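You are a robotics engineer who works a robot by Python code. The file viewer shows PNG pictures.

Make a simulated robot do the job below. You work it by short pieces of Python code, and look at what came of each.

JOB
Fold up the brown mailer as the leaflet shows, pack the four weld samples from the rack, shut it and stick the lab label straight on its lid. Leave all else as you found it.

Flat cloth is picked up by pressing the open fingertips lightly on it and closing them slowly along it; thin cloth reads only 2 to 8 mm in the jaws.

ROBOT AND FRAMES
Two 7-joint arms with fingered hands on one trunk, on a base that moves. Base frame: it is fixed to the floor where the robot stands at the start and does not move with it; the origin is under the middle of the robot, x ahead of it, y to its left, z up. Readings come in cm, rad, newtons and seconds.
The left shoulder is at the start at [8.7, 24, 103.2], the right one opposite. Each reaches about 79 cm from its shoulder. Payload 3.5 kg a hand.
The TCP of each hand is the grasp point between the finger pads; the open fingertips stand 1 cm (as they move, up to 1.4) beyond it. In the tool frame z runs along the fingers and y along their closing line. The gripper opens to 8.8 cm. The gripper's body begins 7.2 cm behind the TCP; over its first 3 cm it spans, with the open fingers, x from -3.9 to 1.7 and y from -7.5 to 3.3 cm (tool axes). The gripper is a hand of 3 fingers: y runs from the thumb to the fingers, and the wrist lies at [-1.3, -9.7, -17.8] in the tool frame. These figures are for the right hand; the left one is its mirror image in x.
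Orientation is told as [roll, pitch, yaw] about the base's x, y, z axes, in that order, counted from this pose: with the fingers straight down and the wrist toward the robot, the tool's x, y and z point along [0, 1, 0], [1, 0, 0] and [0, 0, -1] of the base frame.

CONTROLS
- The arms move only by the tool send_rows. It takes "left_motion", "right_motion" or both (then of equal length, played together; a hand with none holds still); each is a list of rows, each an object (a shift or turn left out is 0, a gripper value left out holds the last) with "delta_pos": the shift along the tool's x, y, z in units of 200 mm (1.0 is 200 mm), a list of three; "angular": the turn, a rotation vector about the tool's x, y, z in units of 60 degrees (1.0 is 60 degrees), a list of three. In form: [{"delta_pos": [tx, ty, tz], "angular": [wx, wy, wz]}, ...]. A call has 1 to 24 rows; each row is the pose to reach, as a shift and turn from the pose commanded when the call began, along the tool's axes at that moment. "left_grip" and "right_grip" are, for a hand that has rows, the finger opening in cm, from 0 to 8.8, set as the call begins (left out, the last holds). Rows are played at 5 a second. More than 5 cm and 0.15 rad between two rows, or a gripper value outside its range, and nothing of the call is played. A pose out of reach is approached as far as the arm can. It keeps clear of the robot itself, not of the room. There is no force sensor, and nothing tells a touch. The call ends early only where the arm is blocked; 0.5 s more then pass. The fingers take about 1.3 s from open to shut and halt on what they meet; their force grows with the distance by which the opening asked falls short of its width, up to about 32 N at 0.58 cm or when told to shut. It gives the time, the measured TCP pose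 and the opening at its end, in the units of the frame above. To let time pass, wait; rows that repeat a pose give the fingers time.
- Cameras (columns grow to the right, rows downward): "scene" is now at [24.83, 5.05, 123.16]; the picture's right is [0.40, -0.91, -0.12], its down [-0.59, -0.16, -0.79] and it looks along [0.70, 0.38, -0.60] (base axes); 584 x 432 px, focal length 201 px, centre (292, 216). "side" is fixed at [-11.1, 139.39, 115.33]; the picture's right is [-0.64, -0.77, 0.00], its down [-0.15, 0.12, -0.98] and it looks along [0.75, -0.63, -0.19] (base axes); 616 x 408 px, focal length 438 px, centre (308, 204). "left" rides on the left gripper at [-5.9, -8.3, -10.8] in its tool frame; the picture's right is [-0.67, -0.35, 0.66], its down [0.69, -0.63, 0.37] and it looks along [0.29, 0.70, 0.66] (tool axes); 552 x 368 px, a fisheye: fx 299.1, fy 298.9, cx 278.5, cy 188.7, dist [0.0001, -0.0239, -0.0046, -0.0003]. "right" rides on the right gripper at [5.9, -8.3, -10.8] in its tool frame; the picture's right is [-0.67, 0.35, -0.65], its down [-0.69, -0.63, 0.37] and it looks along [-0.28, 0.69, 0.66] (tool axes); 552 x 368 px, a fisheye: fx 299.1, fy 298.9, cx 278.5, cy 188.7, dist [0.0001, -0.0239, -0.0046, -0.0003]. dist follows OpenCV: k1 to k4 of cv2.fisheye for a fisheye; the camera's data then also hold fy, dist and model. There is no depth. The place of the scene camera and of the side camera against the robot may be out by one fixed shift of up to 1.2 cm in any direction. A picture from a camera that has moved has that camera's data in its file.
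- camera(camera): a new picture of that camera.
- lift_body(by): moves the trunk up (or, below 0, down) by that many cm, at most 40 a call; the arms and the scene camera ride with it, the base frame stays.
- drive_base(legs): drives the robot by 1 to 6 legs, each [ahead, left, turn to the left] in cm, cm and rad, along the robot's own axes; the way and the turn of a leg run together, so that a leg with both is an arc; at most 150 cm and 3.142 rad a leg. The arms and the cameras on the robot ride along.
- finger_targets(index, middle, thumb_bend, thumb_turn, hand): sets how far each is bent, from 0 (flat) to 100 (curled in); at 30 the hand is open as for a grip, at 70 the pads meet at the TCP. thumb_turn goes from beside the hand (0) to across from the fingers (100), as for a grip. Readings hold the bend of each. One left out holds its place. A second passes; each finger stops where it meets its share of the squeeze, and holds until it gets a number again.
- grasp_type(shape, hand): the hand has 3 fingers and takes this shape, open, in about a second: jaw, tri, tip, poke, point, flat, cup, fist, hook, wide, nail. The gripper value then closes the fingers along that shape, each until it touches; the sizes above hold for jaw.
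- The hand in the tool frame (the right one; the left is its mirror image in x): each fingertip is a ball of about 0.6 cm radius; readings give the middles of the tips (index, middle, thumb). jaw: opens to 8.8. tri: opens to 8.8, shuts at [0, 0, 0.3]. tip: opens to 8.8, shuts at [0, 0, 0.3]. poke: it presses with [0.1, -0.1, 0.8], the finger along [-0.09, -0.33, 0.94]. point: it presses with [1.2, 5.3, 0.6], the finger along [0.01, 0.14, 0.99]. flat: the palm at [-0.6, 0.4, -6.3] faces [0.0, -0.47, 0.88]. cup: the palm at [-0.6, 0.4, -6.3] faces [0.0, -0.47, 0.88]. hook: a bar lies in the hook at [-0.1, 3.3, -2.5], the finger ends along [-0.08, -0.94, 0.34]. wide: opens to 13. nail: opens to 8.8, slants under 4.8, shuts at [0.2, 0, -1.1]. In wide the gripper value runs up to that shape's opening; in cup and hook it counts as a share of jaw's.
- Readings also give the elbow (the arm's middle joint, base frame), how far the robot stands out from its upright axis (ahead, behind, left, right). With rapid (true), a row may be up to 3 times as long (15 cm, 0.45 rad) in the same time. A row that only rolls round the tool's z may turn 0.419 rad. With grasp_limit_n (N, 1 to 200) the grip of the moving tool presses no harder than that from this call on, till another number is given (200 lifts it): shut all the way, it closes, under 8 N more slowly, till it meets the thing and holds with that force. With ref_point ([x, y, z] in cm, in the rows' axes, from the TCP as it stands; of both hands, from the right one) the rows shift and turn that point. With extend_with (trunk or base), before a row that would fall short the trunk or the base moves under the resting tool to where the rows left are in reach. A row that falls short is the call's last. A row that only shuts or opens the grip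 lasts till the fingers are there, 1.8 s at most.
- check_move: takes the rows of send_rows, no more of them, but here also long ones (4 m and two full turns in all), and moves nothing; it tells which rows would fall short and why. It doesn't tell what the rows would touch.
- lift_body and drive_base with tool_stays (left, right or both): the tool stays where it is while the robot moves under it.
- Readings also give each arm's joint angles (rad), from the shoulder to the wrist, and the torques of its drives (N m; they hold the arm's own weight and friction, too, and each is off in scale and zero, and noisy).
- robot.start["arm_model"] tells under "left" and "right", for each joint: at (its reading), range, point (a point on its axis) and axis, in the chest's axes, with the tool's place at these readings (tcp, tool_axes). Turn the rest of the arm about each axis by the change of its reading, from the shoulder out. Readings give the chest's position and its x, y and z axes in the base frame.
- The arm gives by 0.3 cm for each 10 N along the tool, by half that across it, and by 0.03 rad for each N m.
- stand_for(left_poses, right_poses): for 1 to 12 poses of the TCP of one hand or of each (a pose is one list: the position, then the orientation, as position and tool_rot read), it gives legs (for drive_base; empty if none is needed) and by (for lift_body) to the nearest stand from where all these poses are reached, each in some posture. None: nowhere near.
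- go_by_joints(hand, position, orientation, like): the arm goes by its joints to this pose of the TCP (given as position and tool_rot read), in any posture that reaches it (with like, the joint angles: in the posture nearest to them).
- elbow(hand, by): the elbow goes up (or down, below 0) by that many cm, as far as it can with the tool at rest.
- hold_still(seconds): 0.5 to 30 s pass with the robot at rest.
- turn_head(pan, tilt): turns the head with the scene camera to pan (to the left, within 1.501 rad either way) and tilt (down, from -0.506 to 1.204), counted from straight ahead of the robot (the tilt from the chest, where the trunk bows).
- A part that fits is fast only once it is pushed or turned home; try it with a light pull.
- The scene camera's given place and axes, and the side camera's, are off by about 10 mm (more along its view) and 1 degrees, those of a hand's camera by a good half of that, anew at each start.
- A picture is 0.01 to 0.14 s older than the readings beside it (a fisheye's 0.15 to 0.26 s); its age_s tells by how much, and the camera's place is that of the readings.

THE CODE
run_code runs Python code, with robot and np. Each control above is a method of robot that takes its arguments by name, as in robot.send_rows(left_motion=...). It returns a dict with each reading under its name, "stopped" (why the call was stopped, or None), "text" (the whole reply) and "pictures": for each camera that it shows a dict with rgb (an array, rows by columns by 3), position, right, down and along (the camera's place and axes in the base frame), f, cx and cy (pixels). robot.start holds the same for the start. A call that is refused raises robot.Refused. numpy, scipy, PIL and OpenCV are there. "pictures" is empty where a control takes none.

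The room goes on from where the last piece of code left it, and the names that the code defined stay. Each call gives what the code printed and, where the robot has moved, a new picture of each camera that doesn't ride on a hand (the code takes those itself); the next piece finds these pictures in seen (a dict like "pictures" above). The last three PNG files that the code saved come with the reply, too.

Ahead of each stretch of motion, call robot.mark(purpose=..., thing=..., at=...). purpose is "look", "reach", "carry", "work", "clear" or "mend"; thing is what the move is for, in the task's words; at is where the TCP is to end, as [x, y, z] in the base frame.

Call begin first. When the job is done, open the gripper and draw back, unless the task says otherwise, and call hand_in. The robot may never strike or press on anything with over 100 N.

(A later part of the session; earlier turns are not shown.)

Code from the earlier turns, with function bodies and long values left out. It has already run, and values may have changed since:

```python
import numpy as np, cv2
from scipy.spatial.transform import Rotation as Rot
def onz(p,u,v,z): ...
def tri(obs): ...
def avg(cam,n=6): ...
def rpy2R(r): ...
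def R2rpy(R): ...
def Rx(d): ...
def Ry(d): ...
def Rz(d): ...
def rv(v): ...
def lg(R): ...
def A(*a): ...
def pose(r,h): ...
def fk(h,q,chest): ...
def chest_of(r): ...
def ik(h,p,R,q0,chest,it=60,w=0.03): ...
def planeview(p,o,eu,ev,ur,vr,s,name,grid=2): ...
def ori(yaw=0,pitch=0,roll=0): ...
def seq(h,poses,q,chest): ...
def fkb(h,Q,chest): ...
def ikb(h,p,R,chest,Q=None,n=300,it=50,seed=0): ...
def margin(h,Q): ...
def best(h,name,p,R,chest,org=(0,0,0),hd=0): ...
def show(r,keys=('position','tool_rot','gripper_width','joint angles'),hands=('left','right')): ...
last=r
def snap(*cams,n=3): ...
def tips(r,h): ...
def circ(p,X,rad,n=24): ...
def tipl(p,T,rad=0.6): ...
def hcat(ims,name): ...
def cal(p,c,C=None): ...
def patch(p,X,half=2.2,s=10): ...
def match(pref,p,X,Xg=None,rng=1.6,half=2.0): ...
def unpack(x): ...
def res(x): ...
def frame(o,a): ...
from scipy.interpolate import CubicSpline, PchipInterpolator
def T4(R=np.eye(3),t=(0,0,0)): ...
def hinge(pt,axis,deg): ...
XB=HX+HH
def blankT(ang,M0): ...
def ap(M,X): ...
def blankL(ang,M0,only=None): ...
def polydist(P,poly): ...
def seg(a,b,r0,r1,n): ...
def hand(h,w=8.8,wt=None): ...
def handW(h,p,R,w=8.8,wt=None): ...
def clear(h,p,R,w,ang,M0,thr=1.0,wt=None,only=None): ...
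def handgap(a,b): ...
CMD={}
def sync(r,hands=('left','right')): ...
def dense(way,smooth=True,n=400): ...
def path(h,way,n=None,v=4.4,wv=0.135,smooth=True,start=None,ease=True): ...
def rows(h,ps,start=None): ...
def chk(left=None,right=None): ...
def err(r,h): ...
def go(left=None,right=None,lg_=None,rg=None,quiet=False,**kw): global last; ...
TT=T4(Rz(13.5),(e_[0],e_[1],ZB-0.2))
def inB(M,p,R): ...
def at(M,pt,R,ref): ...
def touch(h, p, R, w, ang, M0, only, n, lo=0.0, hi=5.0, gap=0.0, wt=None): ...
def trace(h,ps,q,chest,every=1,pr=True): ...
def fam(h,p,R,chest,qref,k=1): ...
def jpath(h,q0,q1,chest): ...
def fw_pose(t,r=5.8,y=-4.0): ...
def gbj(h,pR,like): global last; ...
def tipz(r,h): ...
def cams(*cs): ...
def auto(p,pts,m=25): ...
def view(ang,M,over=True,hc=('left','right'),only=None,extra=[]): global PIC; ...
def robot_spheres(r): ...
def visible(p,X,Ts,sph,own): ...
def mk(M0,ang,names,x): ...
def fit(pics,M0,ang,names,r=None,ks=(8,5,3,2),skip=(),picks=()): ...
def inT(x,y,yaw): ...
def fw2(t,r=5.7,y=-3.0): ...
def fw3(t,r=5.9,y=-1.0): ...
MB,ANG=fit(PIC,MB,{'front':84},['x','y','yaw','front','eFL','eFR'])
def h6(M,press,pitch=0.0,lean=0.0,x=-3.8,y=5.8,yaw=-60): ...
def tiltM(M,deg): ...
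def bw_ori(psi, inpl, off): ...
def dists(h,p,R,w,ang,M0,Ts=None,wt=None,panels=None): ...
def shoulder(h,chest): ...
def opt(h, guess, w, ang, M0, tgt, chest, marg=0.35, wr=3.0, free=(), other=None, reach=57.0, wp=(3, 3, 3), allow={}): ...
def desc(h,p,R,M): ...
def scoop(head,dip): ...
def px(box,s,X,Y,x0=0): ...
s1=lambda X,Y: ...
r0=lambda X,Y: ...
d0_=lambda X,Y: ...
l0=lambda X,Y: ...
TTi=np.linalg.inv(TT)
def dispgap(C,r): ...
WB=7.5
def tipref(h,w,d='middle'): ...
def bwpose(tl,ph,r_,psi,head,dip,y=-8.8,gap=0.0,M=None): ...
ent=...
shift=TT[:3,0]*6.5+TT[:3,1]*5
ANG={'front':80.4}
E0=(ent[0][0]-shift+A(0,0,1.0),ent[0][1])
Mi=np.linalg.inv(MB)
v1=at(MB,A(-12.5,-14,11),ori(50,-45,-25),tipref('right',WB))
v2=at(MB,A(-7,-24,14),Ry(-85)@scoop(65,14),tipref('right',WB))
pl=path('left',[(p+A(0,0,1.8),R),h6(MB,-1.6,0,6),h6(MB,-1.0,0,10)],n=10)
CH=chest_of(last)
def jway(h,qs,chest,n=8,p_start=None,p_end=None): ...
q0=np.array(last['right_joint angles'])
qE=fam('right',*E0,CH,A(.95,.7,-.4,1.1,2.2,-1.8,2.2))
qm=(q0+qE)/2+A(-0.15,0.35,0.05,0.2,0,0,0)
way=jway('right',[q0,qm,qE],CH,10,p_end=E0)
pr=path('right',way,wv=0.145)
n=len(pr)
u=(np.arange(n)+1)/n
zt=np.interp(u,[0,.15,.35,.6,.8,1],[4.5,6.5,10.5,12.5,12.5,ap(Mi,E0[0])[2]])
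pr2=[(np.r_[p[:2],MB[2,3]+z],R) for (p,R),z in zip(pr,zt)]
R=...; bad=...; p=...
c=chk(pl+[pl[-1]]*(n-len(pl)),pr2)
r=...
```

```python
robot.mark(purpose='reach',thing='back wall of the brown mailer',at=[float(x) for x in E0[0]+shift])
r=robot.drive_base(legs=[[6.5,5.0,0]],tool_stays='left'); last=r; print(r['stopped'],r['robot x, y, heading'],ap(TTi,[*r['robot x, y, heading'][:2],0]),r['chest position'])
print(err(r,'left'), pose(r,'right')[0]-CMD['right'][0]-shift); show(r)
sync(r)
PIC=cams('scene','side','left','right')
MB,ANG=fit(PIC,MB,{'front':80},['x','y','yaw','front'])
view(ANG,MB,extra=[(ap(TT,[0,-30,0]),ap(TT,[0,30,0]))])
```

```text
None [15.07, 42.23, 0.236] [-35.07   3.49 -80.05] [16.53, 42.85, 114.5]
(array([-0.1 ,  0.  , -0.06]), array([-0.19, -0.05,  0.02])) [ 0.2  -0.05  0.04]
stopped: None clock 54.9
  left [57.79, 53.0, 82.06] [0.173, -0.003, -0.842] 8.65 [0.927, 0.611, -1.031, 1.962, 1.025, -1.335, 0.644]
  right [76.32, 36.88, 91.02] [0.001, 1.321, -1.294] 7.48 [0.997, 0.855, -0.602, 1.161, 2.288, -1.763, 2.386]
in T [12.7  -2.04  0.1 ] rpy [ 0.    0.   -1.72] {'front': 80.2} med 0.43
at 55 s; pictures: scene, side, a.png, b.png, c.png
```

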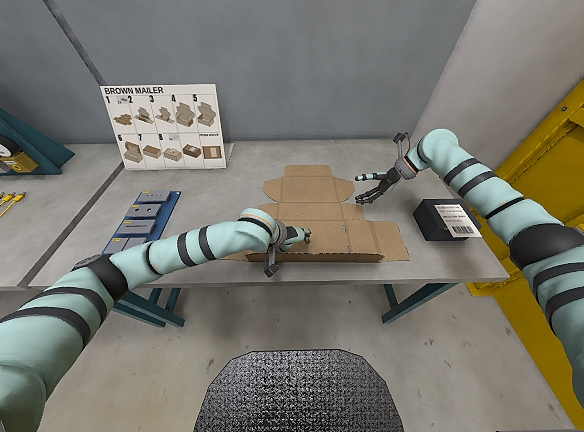

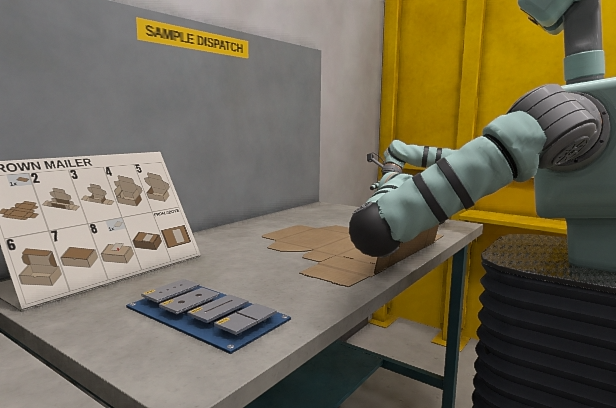

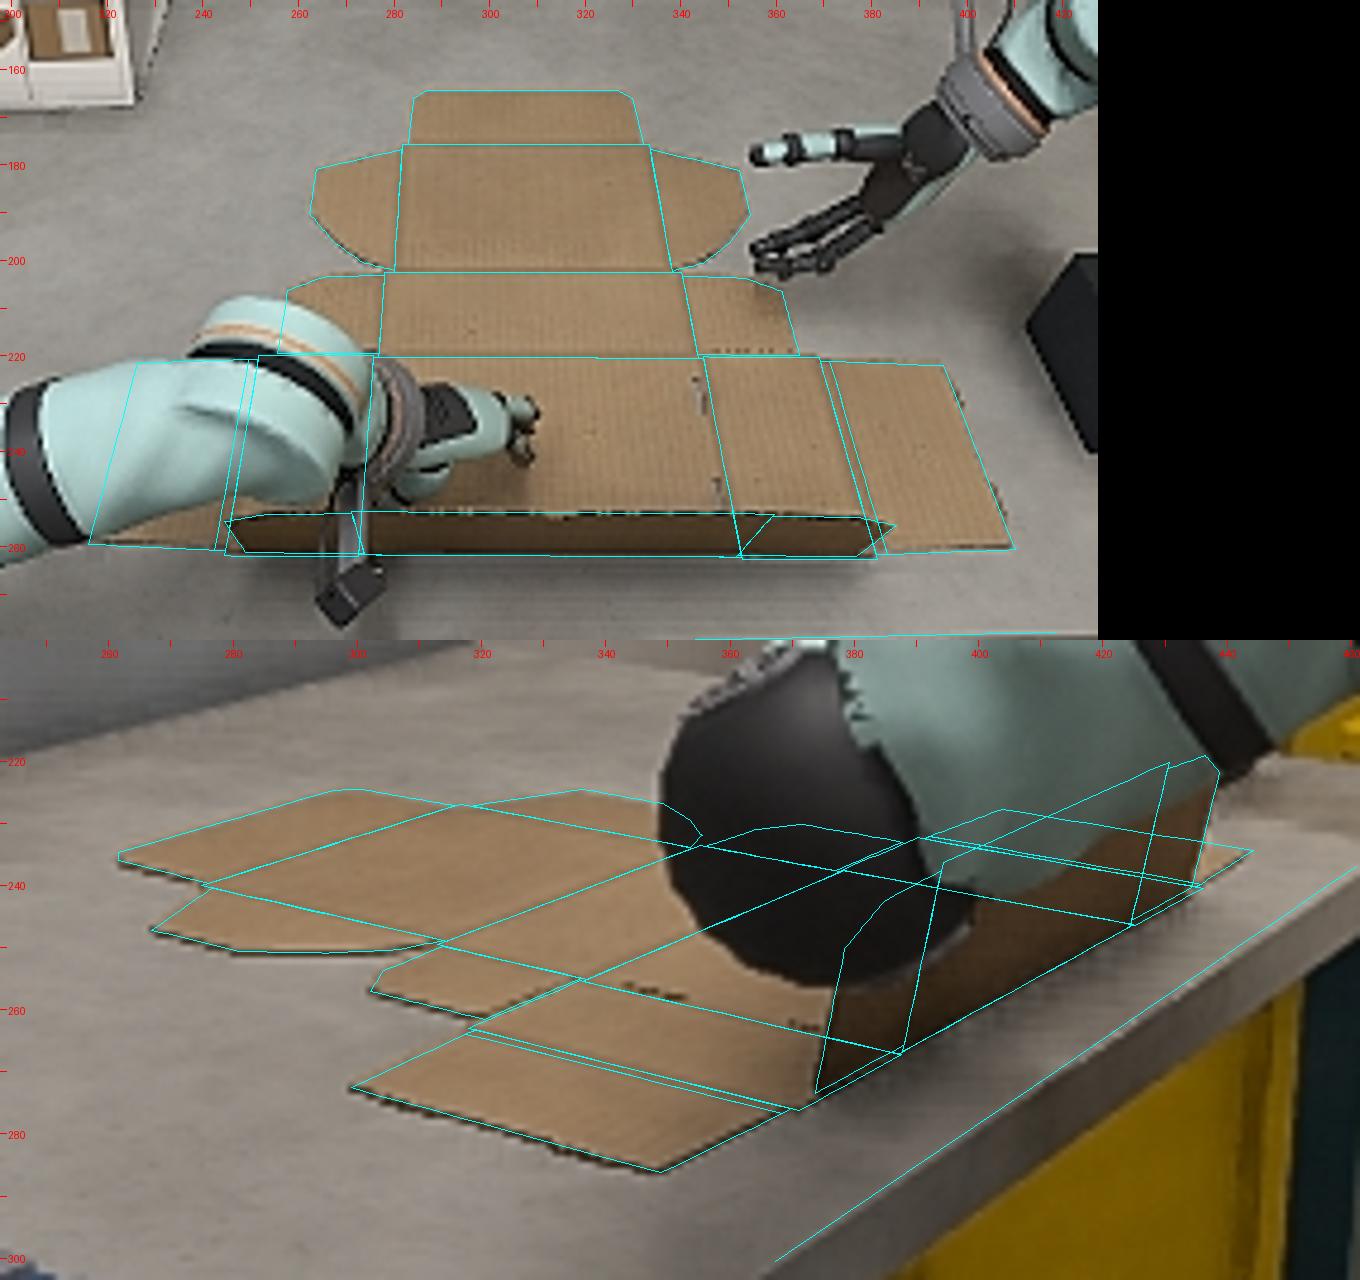

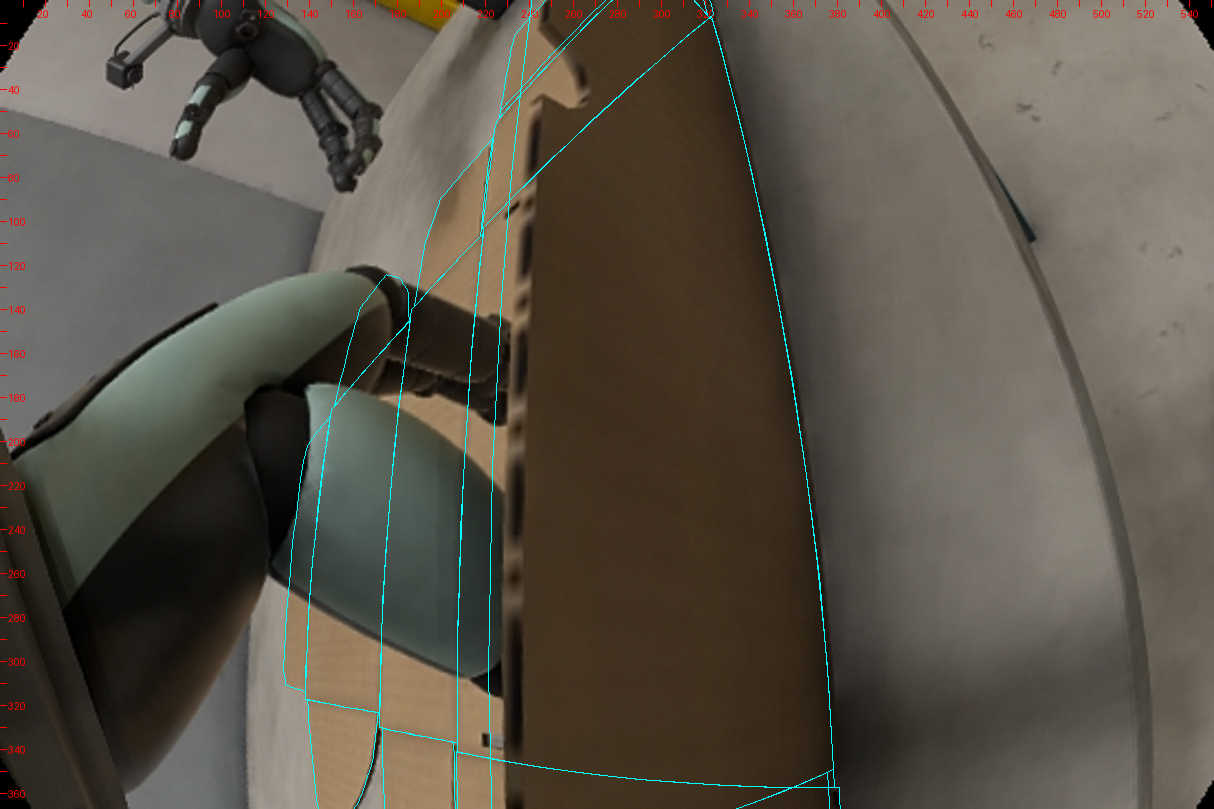

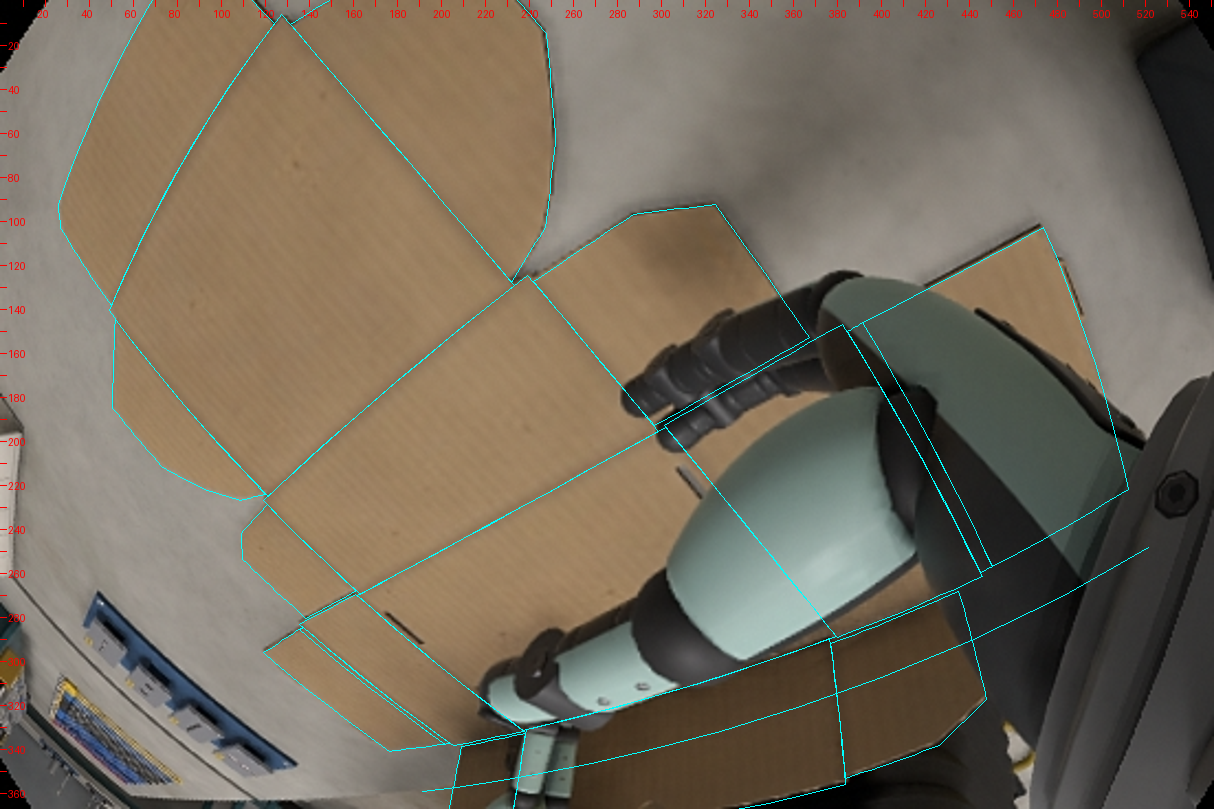

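```python
def lerpM(Ma,Mb,t): return T4(rv(lg(Mb[:3,:3]@Ma[:3,:3].T)*t)@Ma[:3,:3],Ma[:3,3]+(Mb[:3,3]-Ma[:3,3])*t)
def tiltM(M,deg): return TT@hinge((0.25,0,0),(0,-1,0),deg)@TTi@M
M2=inT(3.9,4.5,0); LN=10
pl=path('left',[h6(MB,0.6,0,LN)],n=3)
pl+=path('left',[h6(M2,0.6,0.3,LN)],start=pl[-1],v=1.8)
n1=len(pl)
pl+=[h6(tiltM(M2,t),0.6,0.3,LN) for t in (2,6,10,14,17,18)]
c=chk(left=pl)
if 'every row is in reach' in c['text']:
    robot.mark(purpose='work',thing='brown mailer',at=[float(x) for x in pl[-1][0]])
    r=go(pl); print(ap(TTi,tips(r,'left')),r['left_bend'])
    PIC=cams('scene','side','left','right')
    Mt,At=fit(PIC,tiltM(M2,18),{'front':80,'back':-10,'lid':-4},['x','y','z','yaw','pit','front','back','lid'])
    view(At,Mt)
```

```text
every row is in reach
left fingertips at the last pose, as now bent (base frame): [[50.6, 53.2, 80.8], [51.6, 54.0, 81.4], [44.2, 60.8, 79.7]]
left t 58.8 err [-0.04 -0.13  0.34] [ 0.04  0.07 -0.02] w 8.38 q [0.522, 0.778, -1.112, 2.391, 0.354, -1.374, 0.752] tips [[-0.55, 4.9, 0.18], [0.91, 5.01, 0.26], [0.08, -5.38, -0.14]]
[[ 1.86  5.67  1.06]
 [ 3.06  6.3   1.63]
 [-2.71 14.85  0.09]] [31.0, 30.0, 5.0, 100.0]
in T [4.99 3.74 1.13] rpy [ -1.61 -11.53   5.17] {'front': 74.5, 'back': -4.2, 'lid': 0.8} med 0.63
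at 59 s; pictures: scene, side, a.png, b.png, c.png
```

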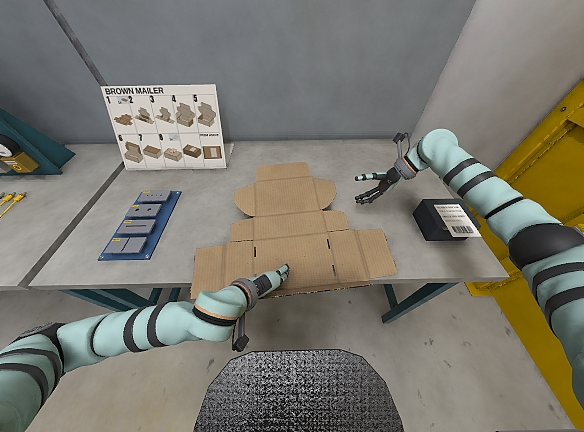

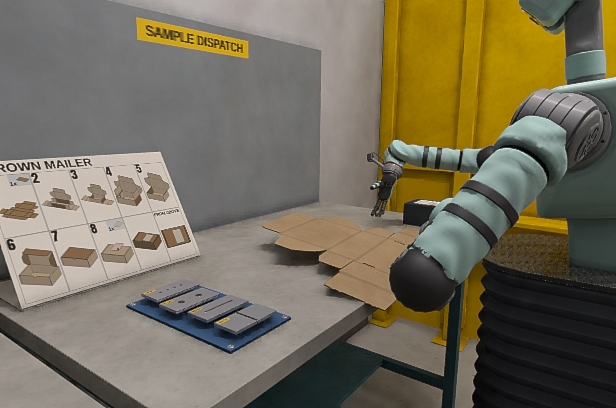

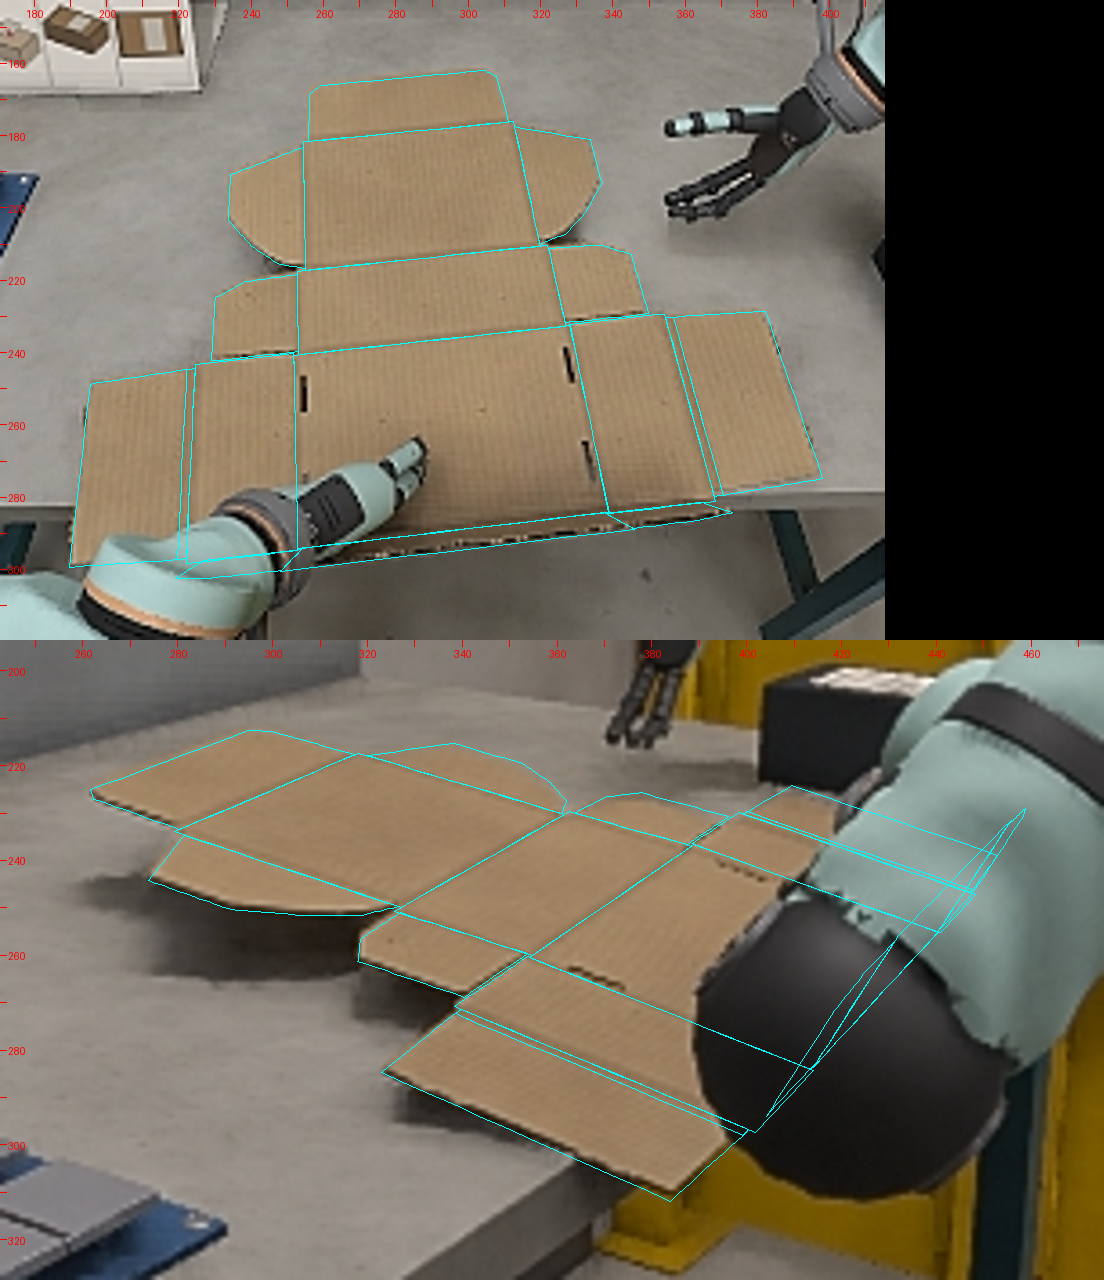

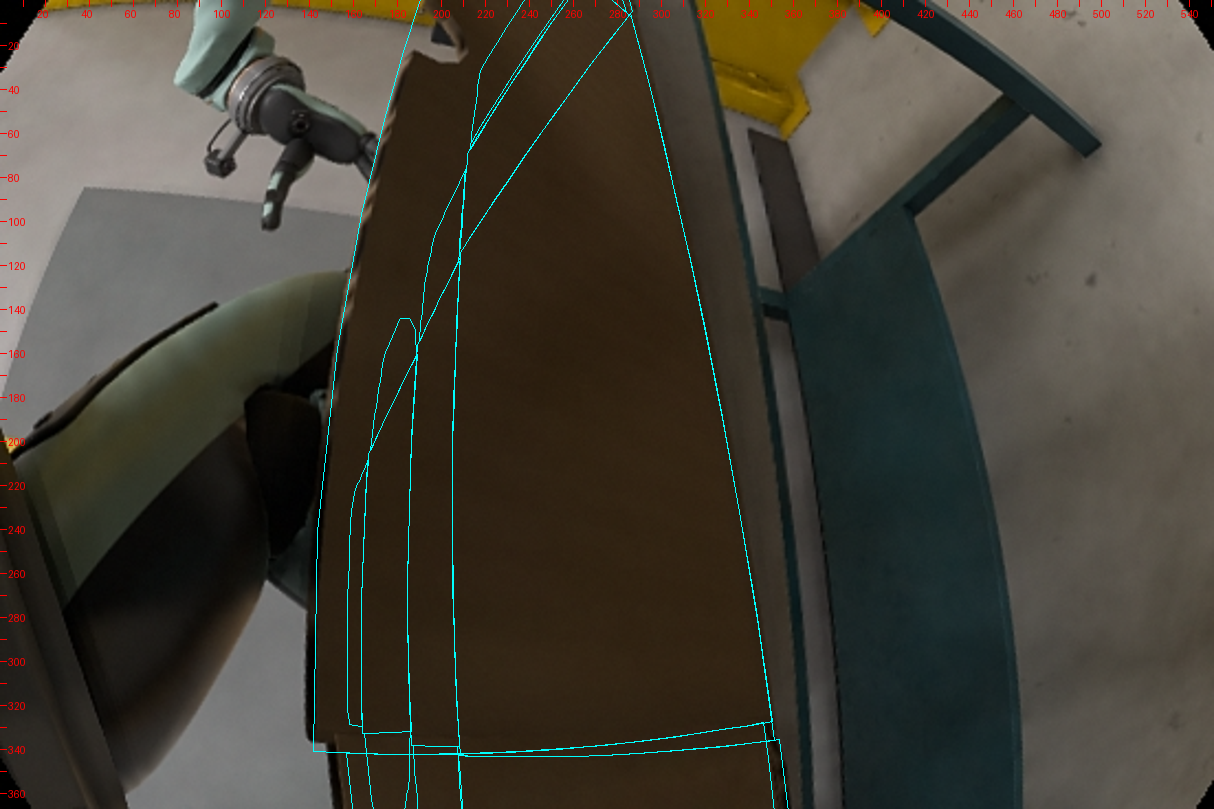

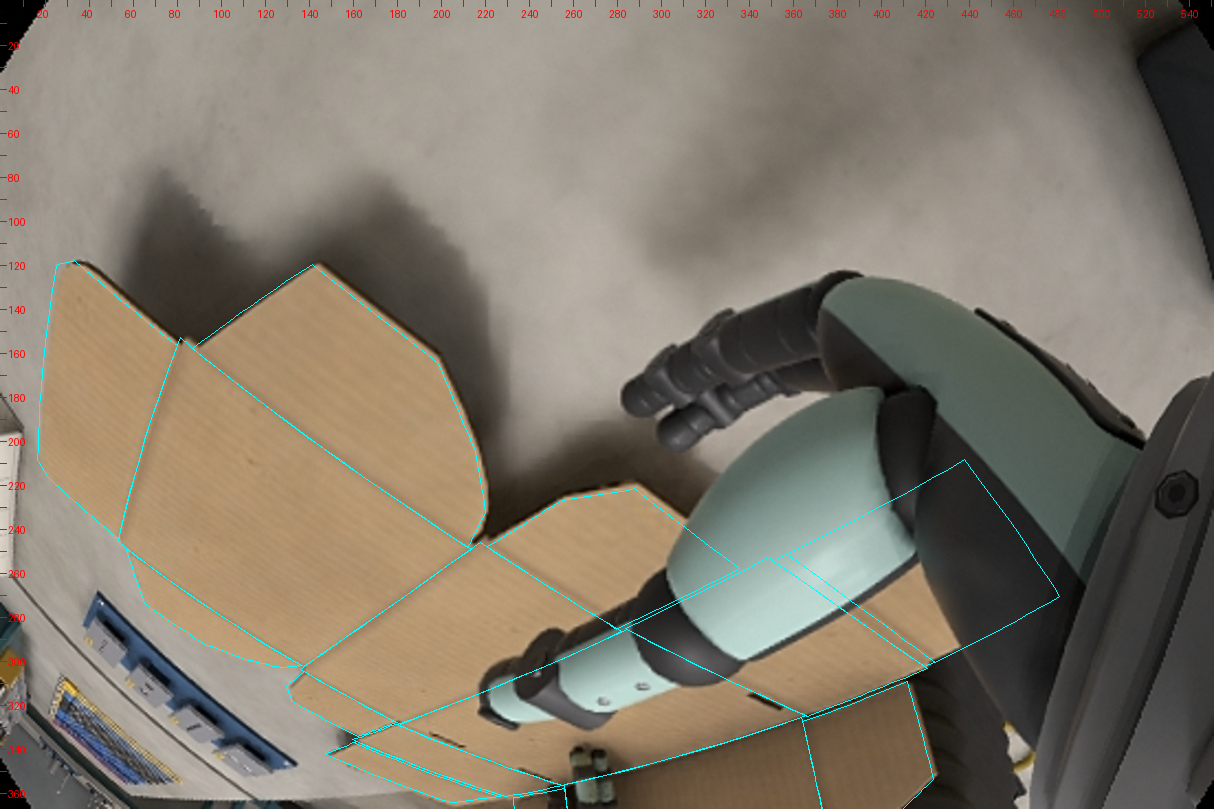

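```python
CH=chest_of(last)
Q=TTi@Mt; ax=Rot.from_matrix(Q[:3,:3]).as_euler('zyx',degrees=True); print(ax)
TL0=11.6; M3=tiltM(Mt,-TL0); Q=TTi@M3; print(Q[:3,3],Rot.from_matrix(Q[:3,:3]).as_euler('xyz',degrees=True))
M3=inT(Q[0,3],Q[1,3],5.0)
Ts=blankT(At,Mt); print('heights',[ap(TTi@Ts[k],q).round(1) for k,q in(('back',(XB,-9,0)),('eBR',(13.6,-18.1,0)),('dR',(21.6,-17.3,0)),('sR',(7.5,-19,0)))])
print('left tips on blank',ap(np.linalg.inv(Mt),tips(last,'left')))
tr=tipref('right',WB)
ent=[at(M3,A(17.6,-20.5,3.2),scoop(88,8),tr),at(M3,A(17.4,-16.5,1.7),scoop(88,0),tr),at(M3,A(17.1,-12.5,1.8),scoop(90,-8),tr),at(M3,A(16.8,-8.9,2.1),scoop(92,-13),tr)]
pr=path('right',ent,v=2.2)
for p,R in pr: print(ap(np.linalg.inv(M3),p+R@tr),clear('right',p,R,WB,At,Mt,0.8),'disp %.1f'%dispgap(*handW('right',p,R,WB)[:2]),'reach %.1f'%np.linalg.norm(p+R@A(-1.3,-9.7,-17.8)-shoulder('right',CH)))
chk(right=pr);
```

```text
[  4.95 -11.63  -0.58]
[5.12 3.74 0.15] [-0.57  0.02  5.07]
heights [array([20.9, -3.9,  3.9]), array([ 19.9, -13.1,   3.9]), array([ 27.7, -11.6,   5. ]), array([ 13.9, -14.5,   3.1])]
left tips on blank [[-2.9   2.18  0.59]
 [-1.56  2.69  0.91]
 [-6.74 11.74  0.65]]
[ 16.06 -21.7    5.69] {} disp 10.6 reach 55.9
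[ 17.23 -21.12   3.97] {} disp 9.4 reach 57.7
[ 17.67 -19.44   2.52] {} disp 8.1 reach 58.7
[ 17.46 -17.2    1.76] {} disp 7.0 reach 58.7
[ 17.28 -14.74   1.73] {'table': (0.55, 'middle')} disp 6.7 reach 59.0
[ 17.09 -12.34   1.81] {'table': (0.3, 'middle')} disp 7.1 reach 59.4
[ 16.89 -10.04   1.99] {'table': (0.26, 'middle')} disp 8.3 reach 59.8
[16.8 -8.9  2.1] {'dR': (0.75, 'palm'), 'table': (0.28, 'middle')} disp 9.0 reach 59.9
every row is in reach
right fingertips at the last pose, as now bent (base frame): [[74.0, 49.0, 82.3], [72.7, 48.5, 82.3], [74.3, 46.9, 90.7]]
at 59 s; pictures: scene, side
```

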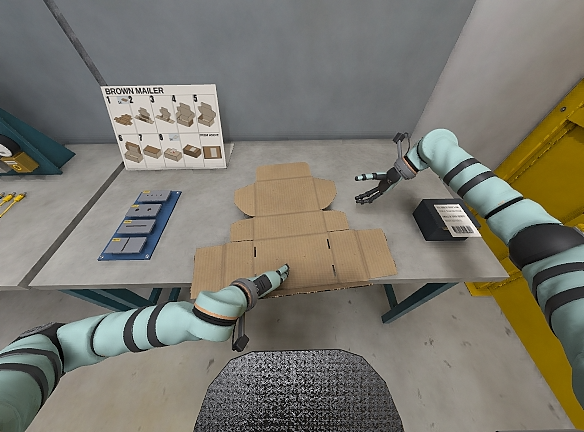

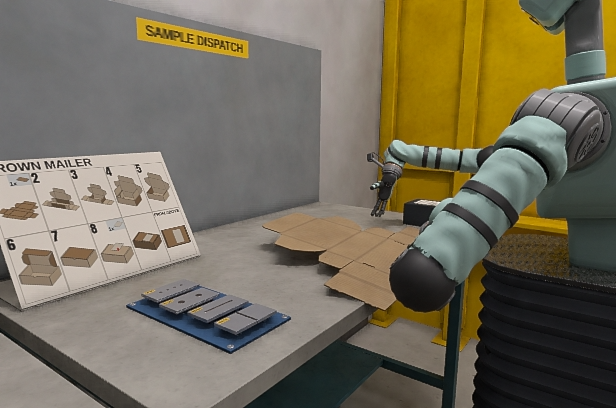

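```python
ent=[at(M3,A(17.4,-20.5,3.5),scoop(88,8),tr),at(M3,A(17.2,-16.5,2.1),scoop(88,0),tr),at(M3,A(16.9,-12.5,2.2),scoop(90,-7),tr),at(M3,A(16.6,-9.0,2.5),scoop(92,-12),tr)]
pr=path('right',ent,v=2.4); print([clear('right',p,R,WB,At,Mt,0.5) for p,R in pr])
robot.mark(purpose='reach',thing='back wall of the brown mailer',at=[float(x) for x in pr[-1][0]])
r=go(right=pr); print(r['chest position'],ap(TTi,r['right_elbow']))
PIC=cams('scene','side','left','right')
Mt,At=fit(PIC,Mt,{'front':80,'back':-4,'lid':0},['x','y','z','yaw','pit','back','lid','eBR','dR'],ks=(4,3,2),skip=('front','eFL','eFR'))
view(At,Mt,hc=('right',))
```

```text
[{}, {}, {}, {}, {}, {}, {}]
right t 61.5 err [-0.36 -0.03  0.16] [ 0.01 -0.31 -0.14] w 7.48 q [0.984, 0.48, -0.489, 0.747, 2.445, -1.738, 2.014] tips [[0.53, 4.45, 0.32], [-0.94, 4.46, 0.35], [0.04, -4.3, 0.18]]
[16.4, 42.88, 114.55] [ -3.82 -28.    18.65]
in T [5.14 3.85 0.95] rpy [-1.56 -9.82  4.96] {'front': 80.0, 'back': -2.5, 'lid': -0.9, 'eBR': -4.3, 'dR': -3.3} med 0.45
at 62 s; pictures: scene, side, a.png, b.png
```

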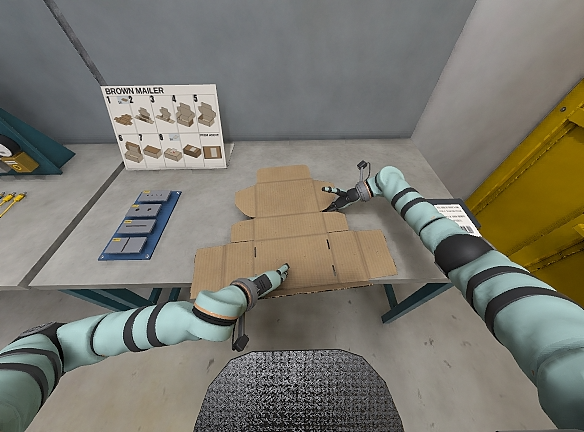

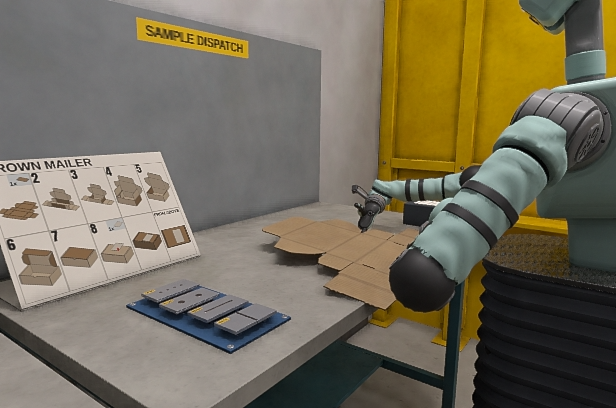

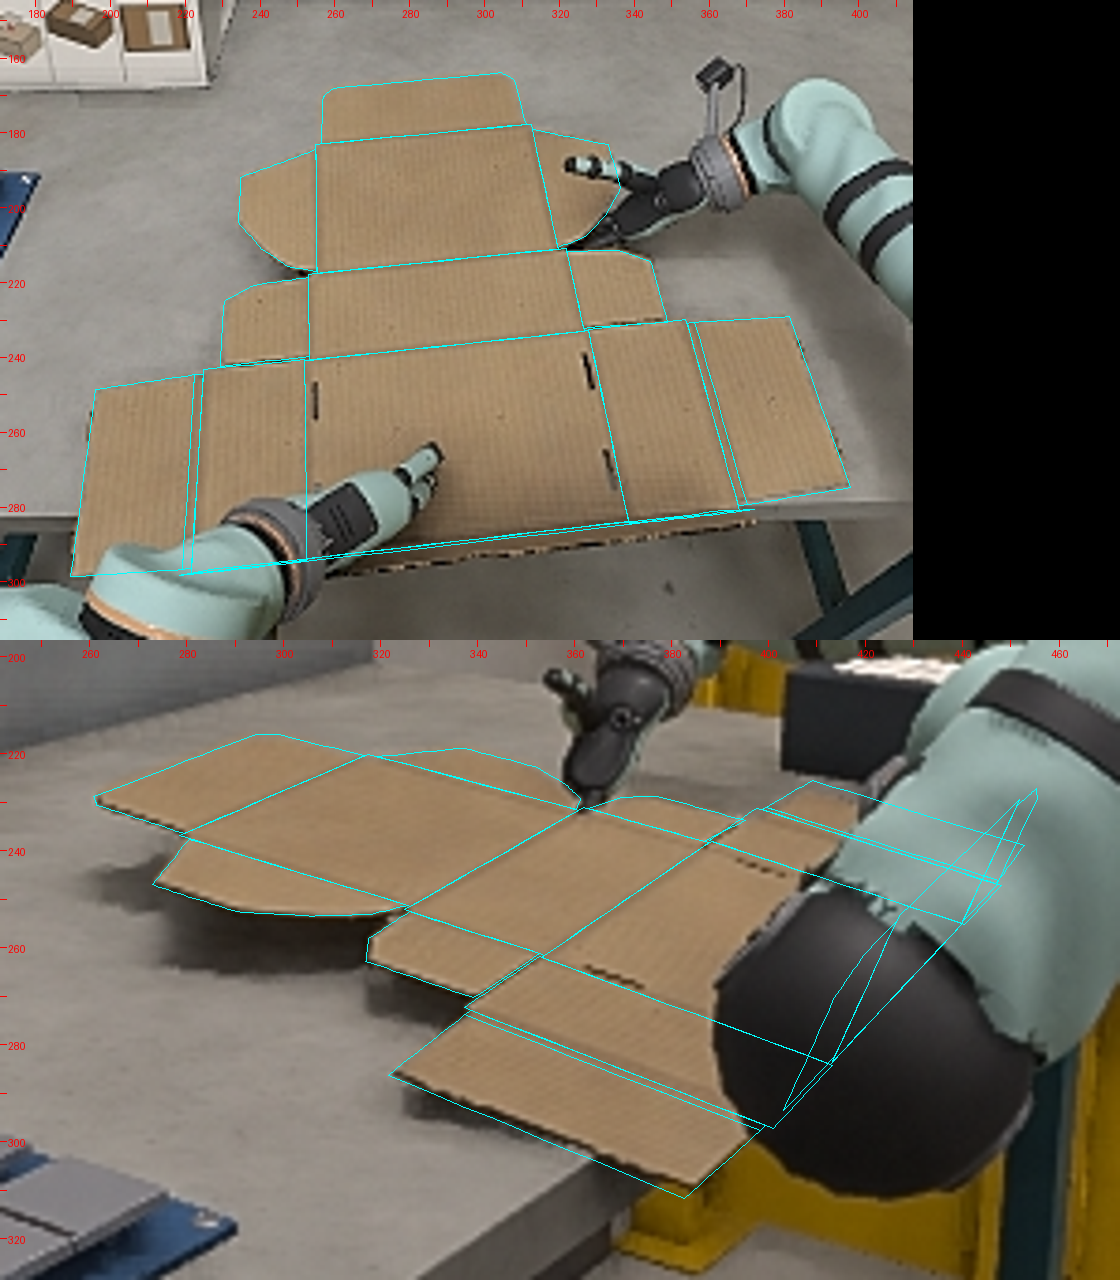

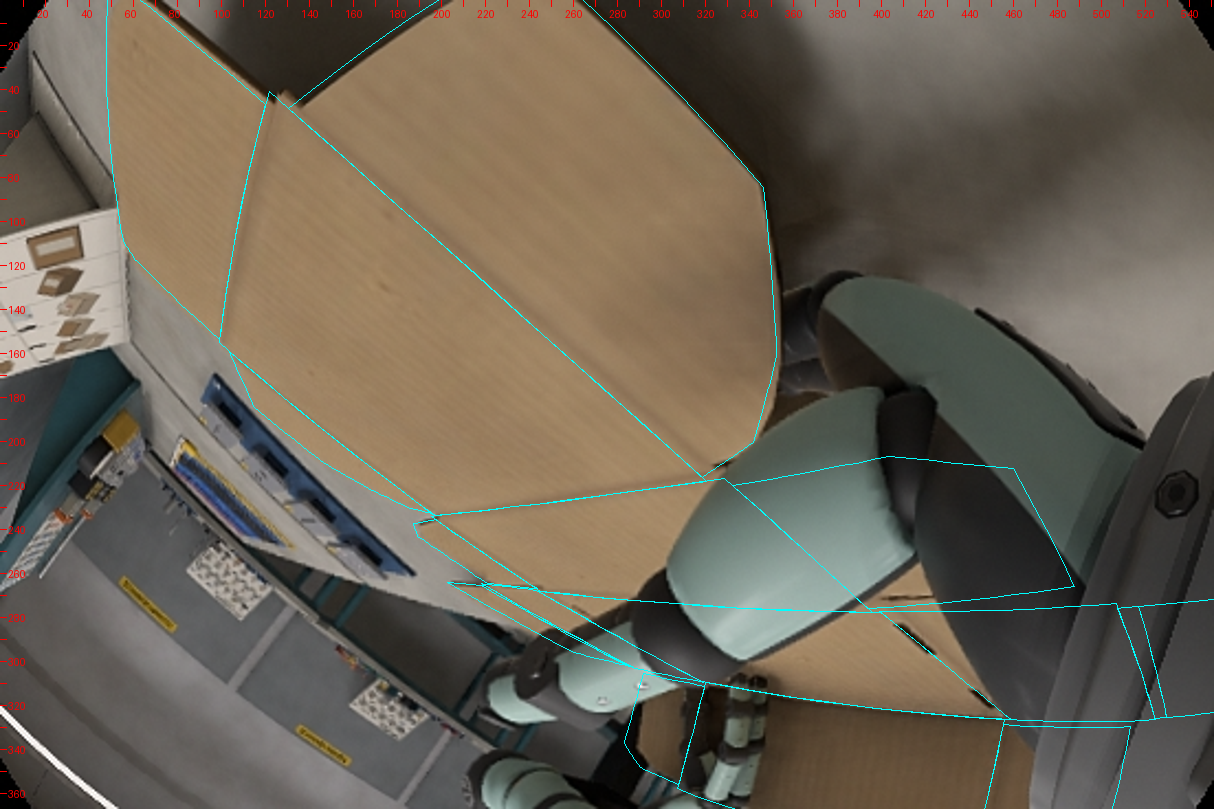

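```python
BWA=[(9,1,9.4,5,93,-13),(4,18,9.1,16,96,-14),(0,35,8.7,30,101,-13),(0,50,8.2,46,106,-11),(0,70,7.8,65,108,-4),(0,90,7.6,81,108,3),(0,100,7.5,86,108,5)]
way=[bwpose(*a,M=M3) for a in BWA]
for a,(p,R) in zip(BWA,way): print(a[:2],clear('right',p,R,WB,{'front':80,'back':a[1]},tiltM(M3,a[0]),0.4),'reach %.1f'%np.linalg.norm(p+R@A(-1.3,-9.7,-17.8)-shoulder('right',CH)))
pr=path('right',way,v=1.6,wv=0.11); print(len(pr))
pl=[h6(tiltM(M2,t),pz,pt,ln) for t,pz,pt,ln in((15,.6,.5,9),(10,.7,1,7),(5,.8,1.6,5),(1,.95,2.2,3),(0,1.05,2.5,2))]
Ti=np.linalg.inv(M3)
print([ap(Ti,p+R@tr)[[0,2]].round(1) for p,R in pr[:6]])
c=chk(pl+[pl[-1]]*(len(pr)-len(pl)),pr)
if 'every row is in reach' in c['text']:
    robot.mark(purpose='work',thing='back wall of the brown mailer',at=[float(x) for x in pr[-1][0]])
    r=go(pl,pr); print(ap(TTi,tips(r,'left')),r['left_bend'],ap(TTi,r['right_elbow']))
    PIC=cams('scene','side','left','right')
    MB,ANG=fit(PIC,M3,{'front':79,'back':98,'lid':0},['x','y','yaw','front','back','lid','eBR','dR'])
    view(ANG,MB)
```

```text
(9, 1) {'lid': (0.02, 'middle'), 'dR': (-0.17, 'index')} reach 58.6
(4, 18) {'lid': (0.02, 'middle'), 'dR': (0.05, 'index')} reach 56.9
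(0, 35) {'back': (0.31, 'middle'), 'lid': (0.02, 'middle'), 'dR': (0.17, 'index')} reach 54.9
(0, 50) {'back': (0.05, 'middle'), 'lid': (0.02, 'middle'), 'eBR': (0.39, 'palm'), 'dR': (0.23, 'index')} reach 52.5
(0, 70) {'back': (0.02, 'middle'), 'lid': (0.05, 'middle'), 'eBR': (0.11, 'palm'), 'dR': (0.2, 'index')} reach 48.7
(0, 90) {'back': (0.02, 'middle'), 'lid': (0.13, 'middle'), 'eBR': (0.16, 'palm'), 'dR': (0.26, 'index')} reach 46.0
(0, 100) {'back': (0.02, 'middle'), 'lid': (0.18, 'middle'), 'eBR': (0.17, 'palm'), 'dR': (0.4, 'index')} reach 45.2
16
[array([16.6,  2.8]), array([16.5,  3.3]), array([16.2,  3.6]), array([15.7,  3.9]), array([15.2,  4.2]), array([14.7,  4.7])]
every row is in reach
left fingertips at the last pose, as now bent (base frame): [[50.3, 53.7, 79.5], [51.9, 54.2, 79.7], [43.9, 61.1, 80.6]]
right fingertips at the last pose, as now bent (base frame): [[63.3, 45.7, 89.0], [63.3, 45.6, 87.6], [56.3, 40.4, 89.1]]
left t 65.2 err [-0.08 -0.22  1.06] [-1.61 -1.77 -0.06] w 7.91 q [0.714, 0.846, -1.005, 2.272, 1.03, -1.297, 0.731] tips [[-0.53, 4.17, 0.44], [1.03, 4.96, 0.31], [0.02, -4.91, 0.13]]
right t 65.2 err [-0.31  0.11 -0.04] [-0.21 -0.12 -0.27] w 7.43 q [0.293, 0.349, -0.03, 1.67, 2.129, -1.433, 0.695] tips [[0.46, 4.26, 0.35], [-0.93, 4.37, 0.37], [0.04, -4.3, 0.18]]
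[[ 1.61  6.23  0.61]
 [ 3.35  6.32  0.8 ]
 [-2.47 14.36  0.96]] [37.0, 30.0, 36.0, 98.0] [-21.6  -30.17   6.56]
in T [4.97 3.68 0.1 ] rpy [0.   0.   4.26] {'front': 70.7, 'back': 97.6, 'lid': 0.5, 'eBR': -0.5, 'dR': -0.2} med 0.42
at 69 s; pictures: scene, side, a.png, b.png, c.png
```

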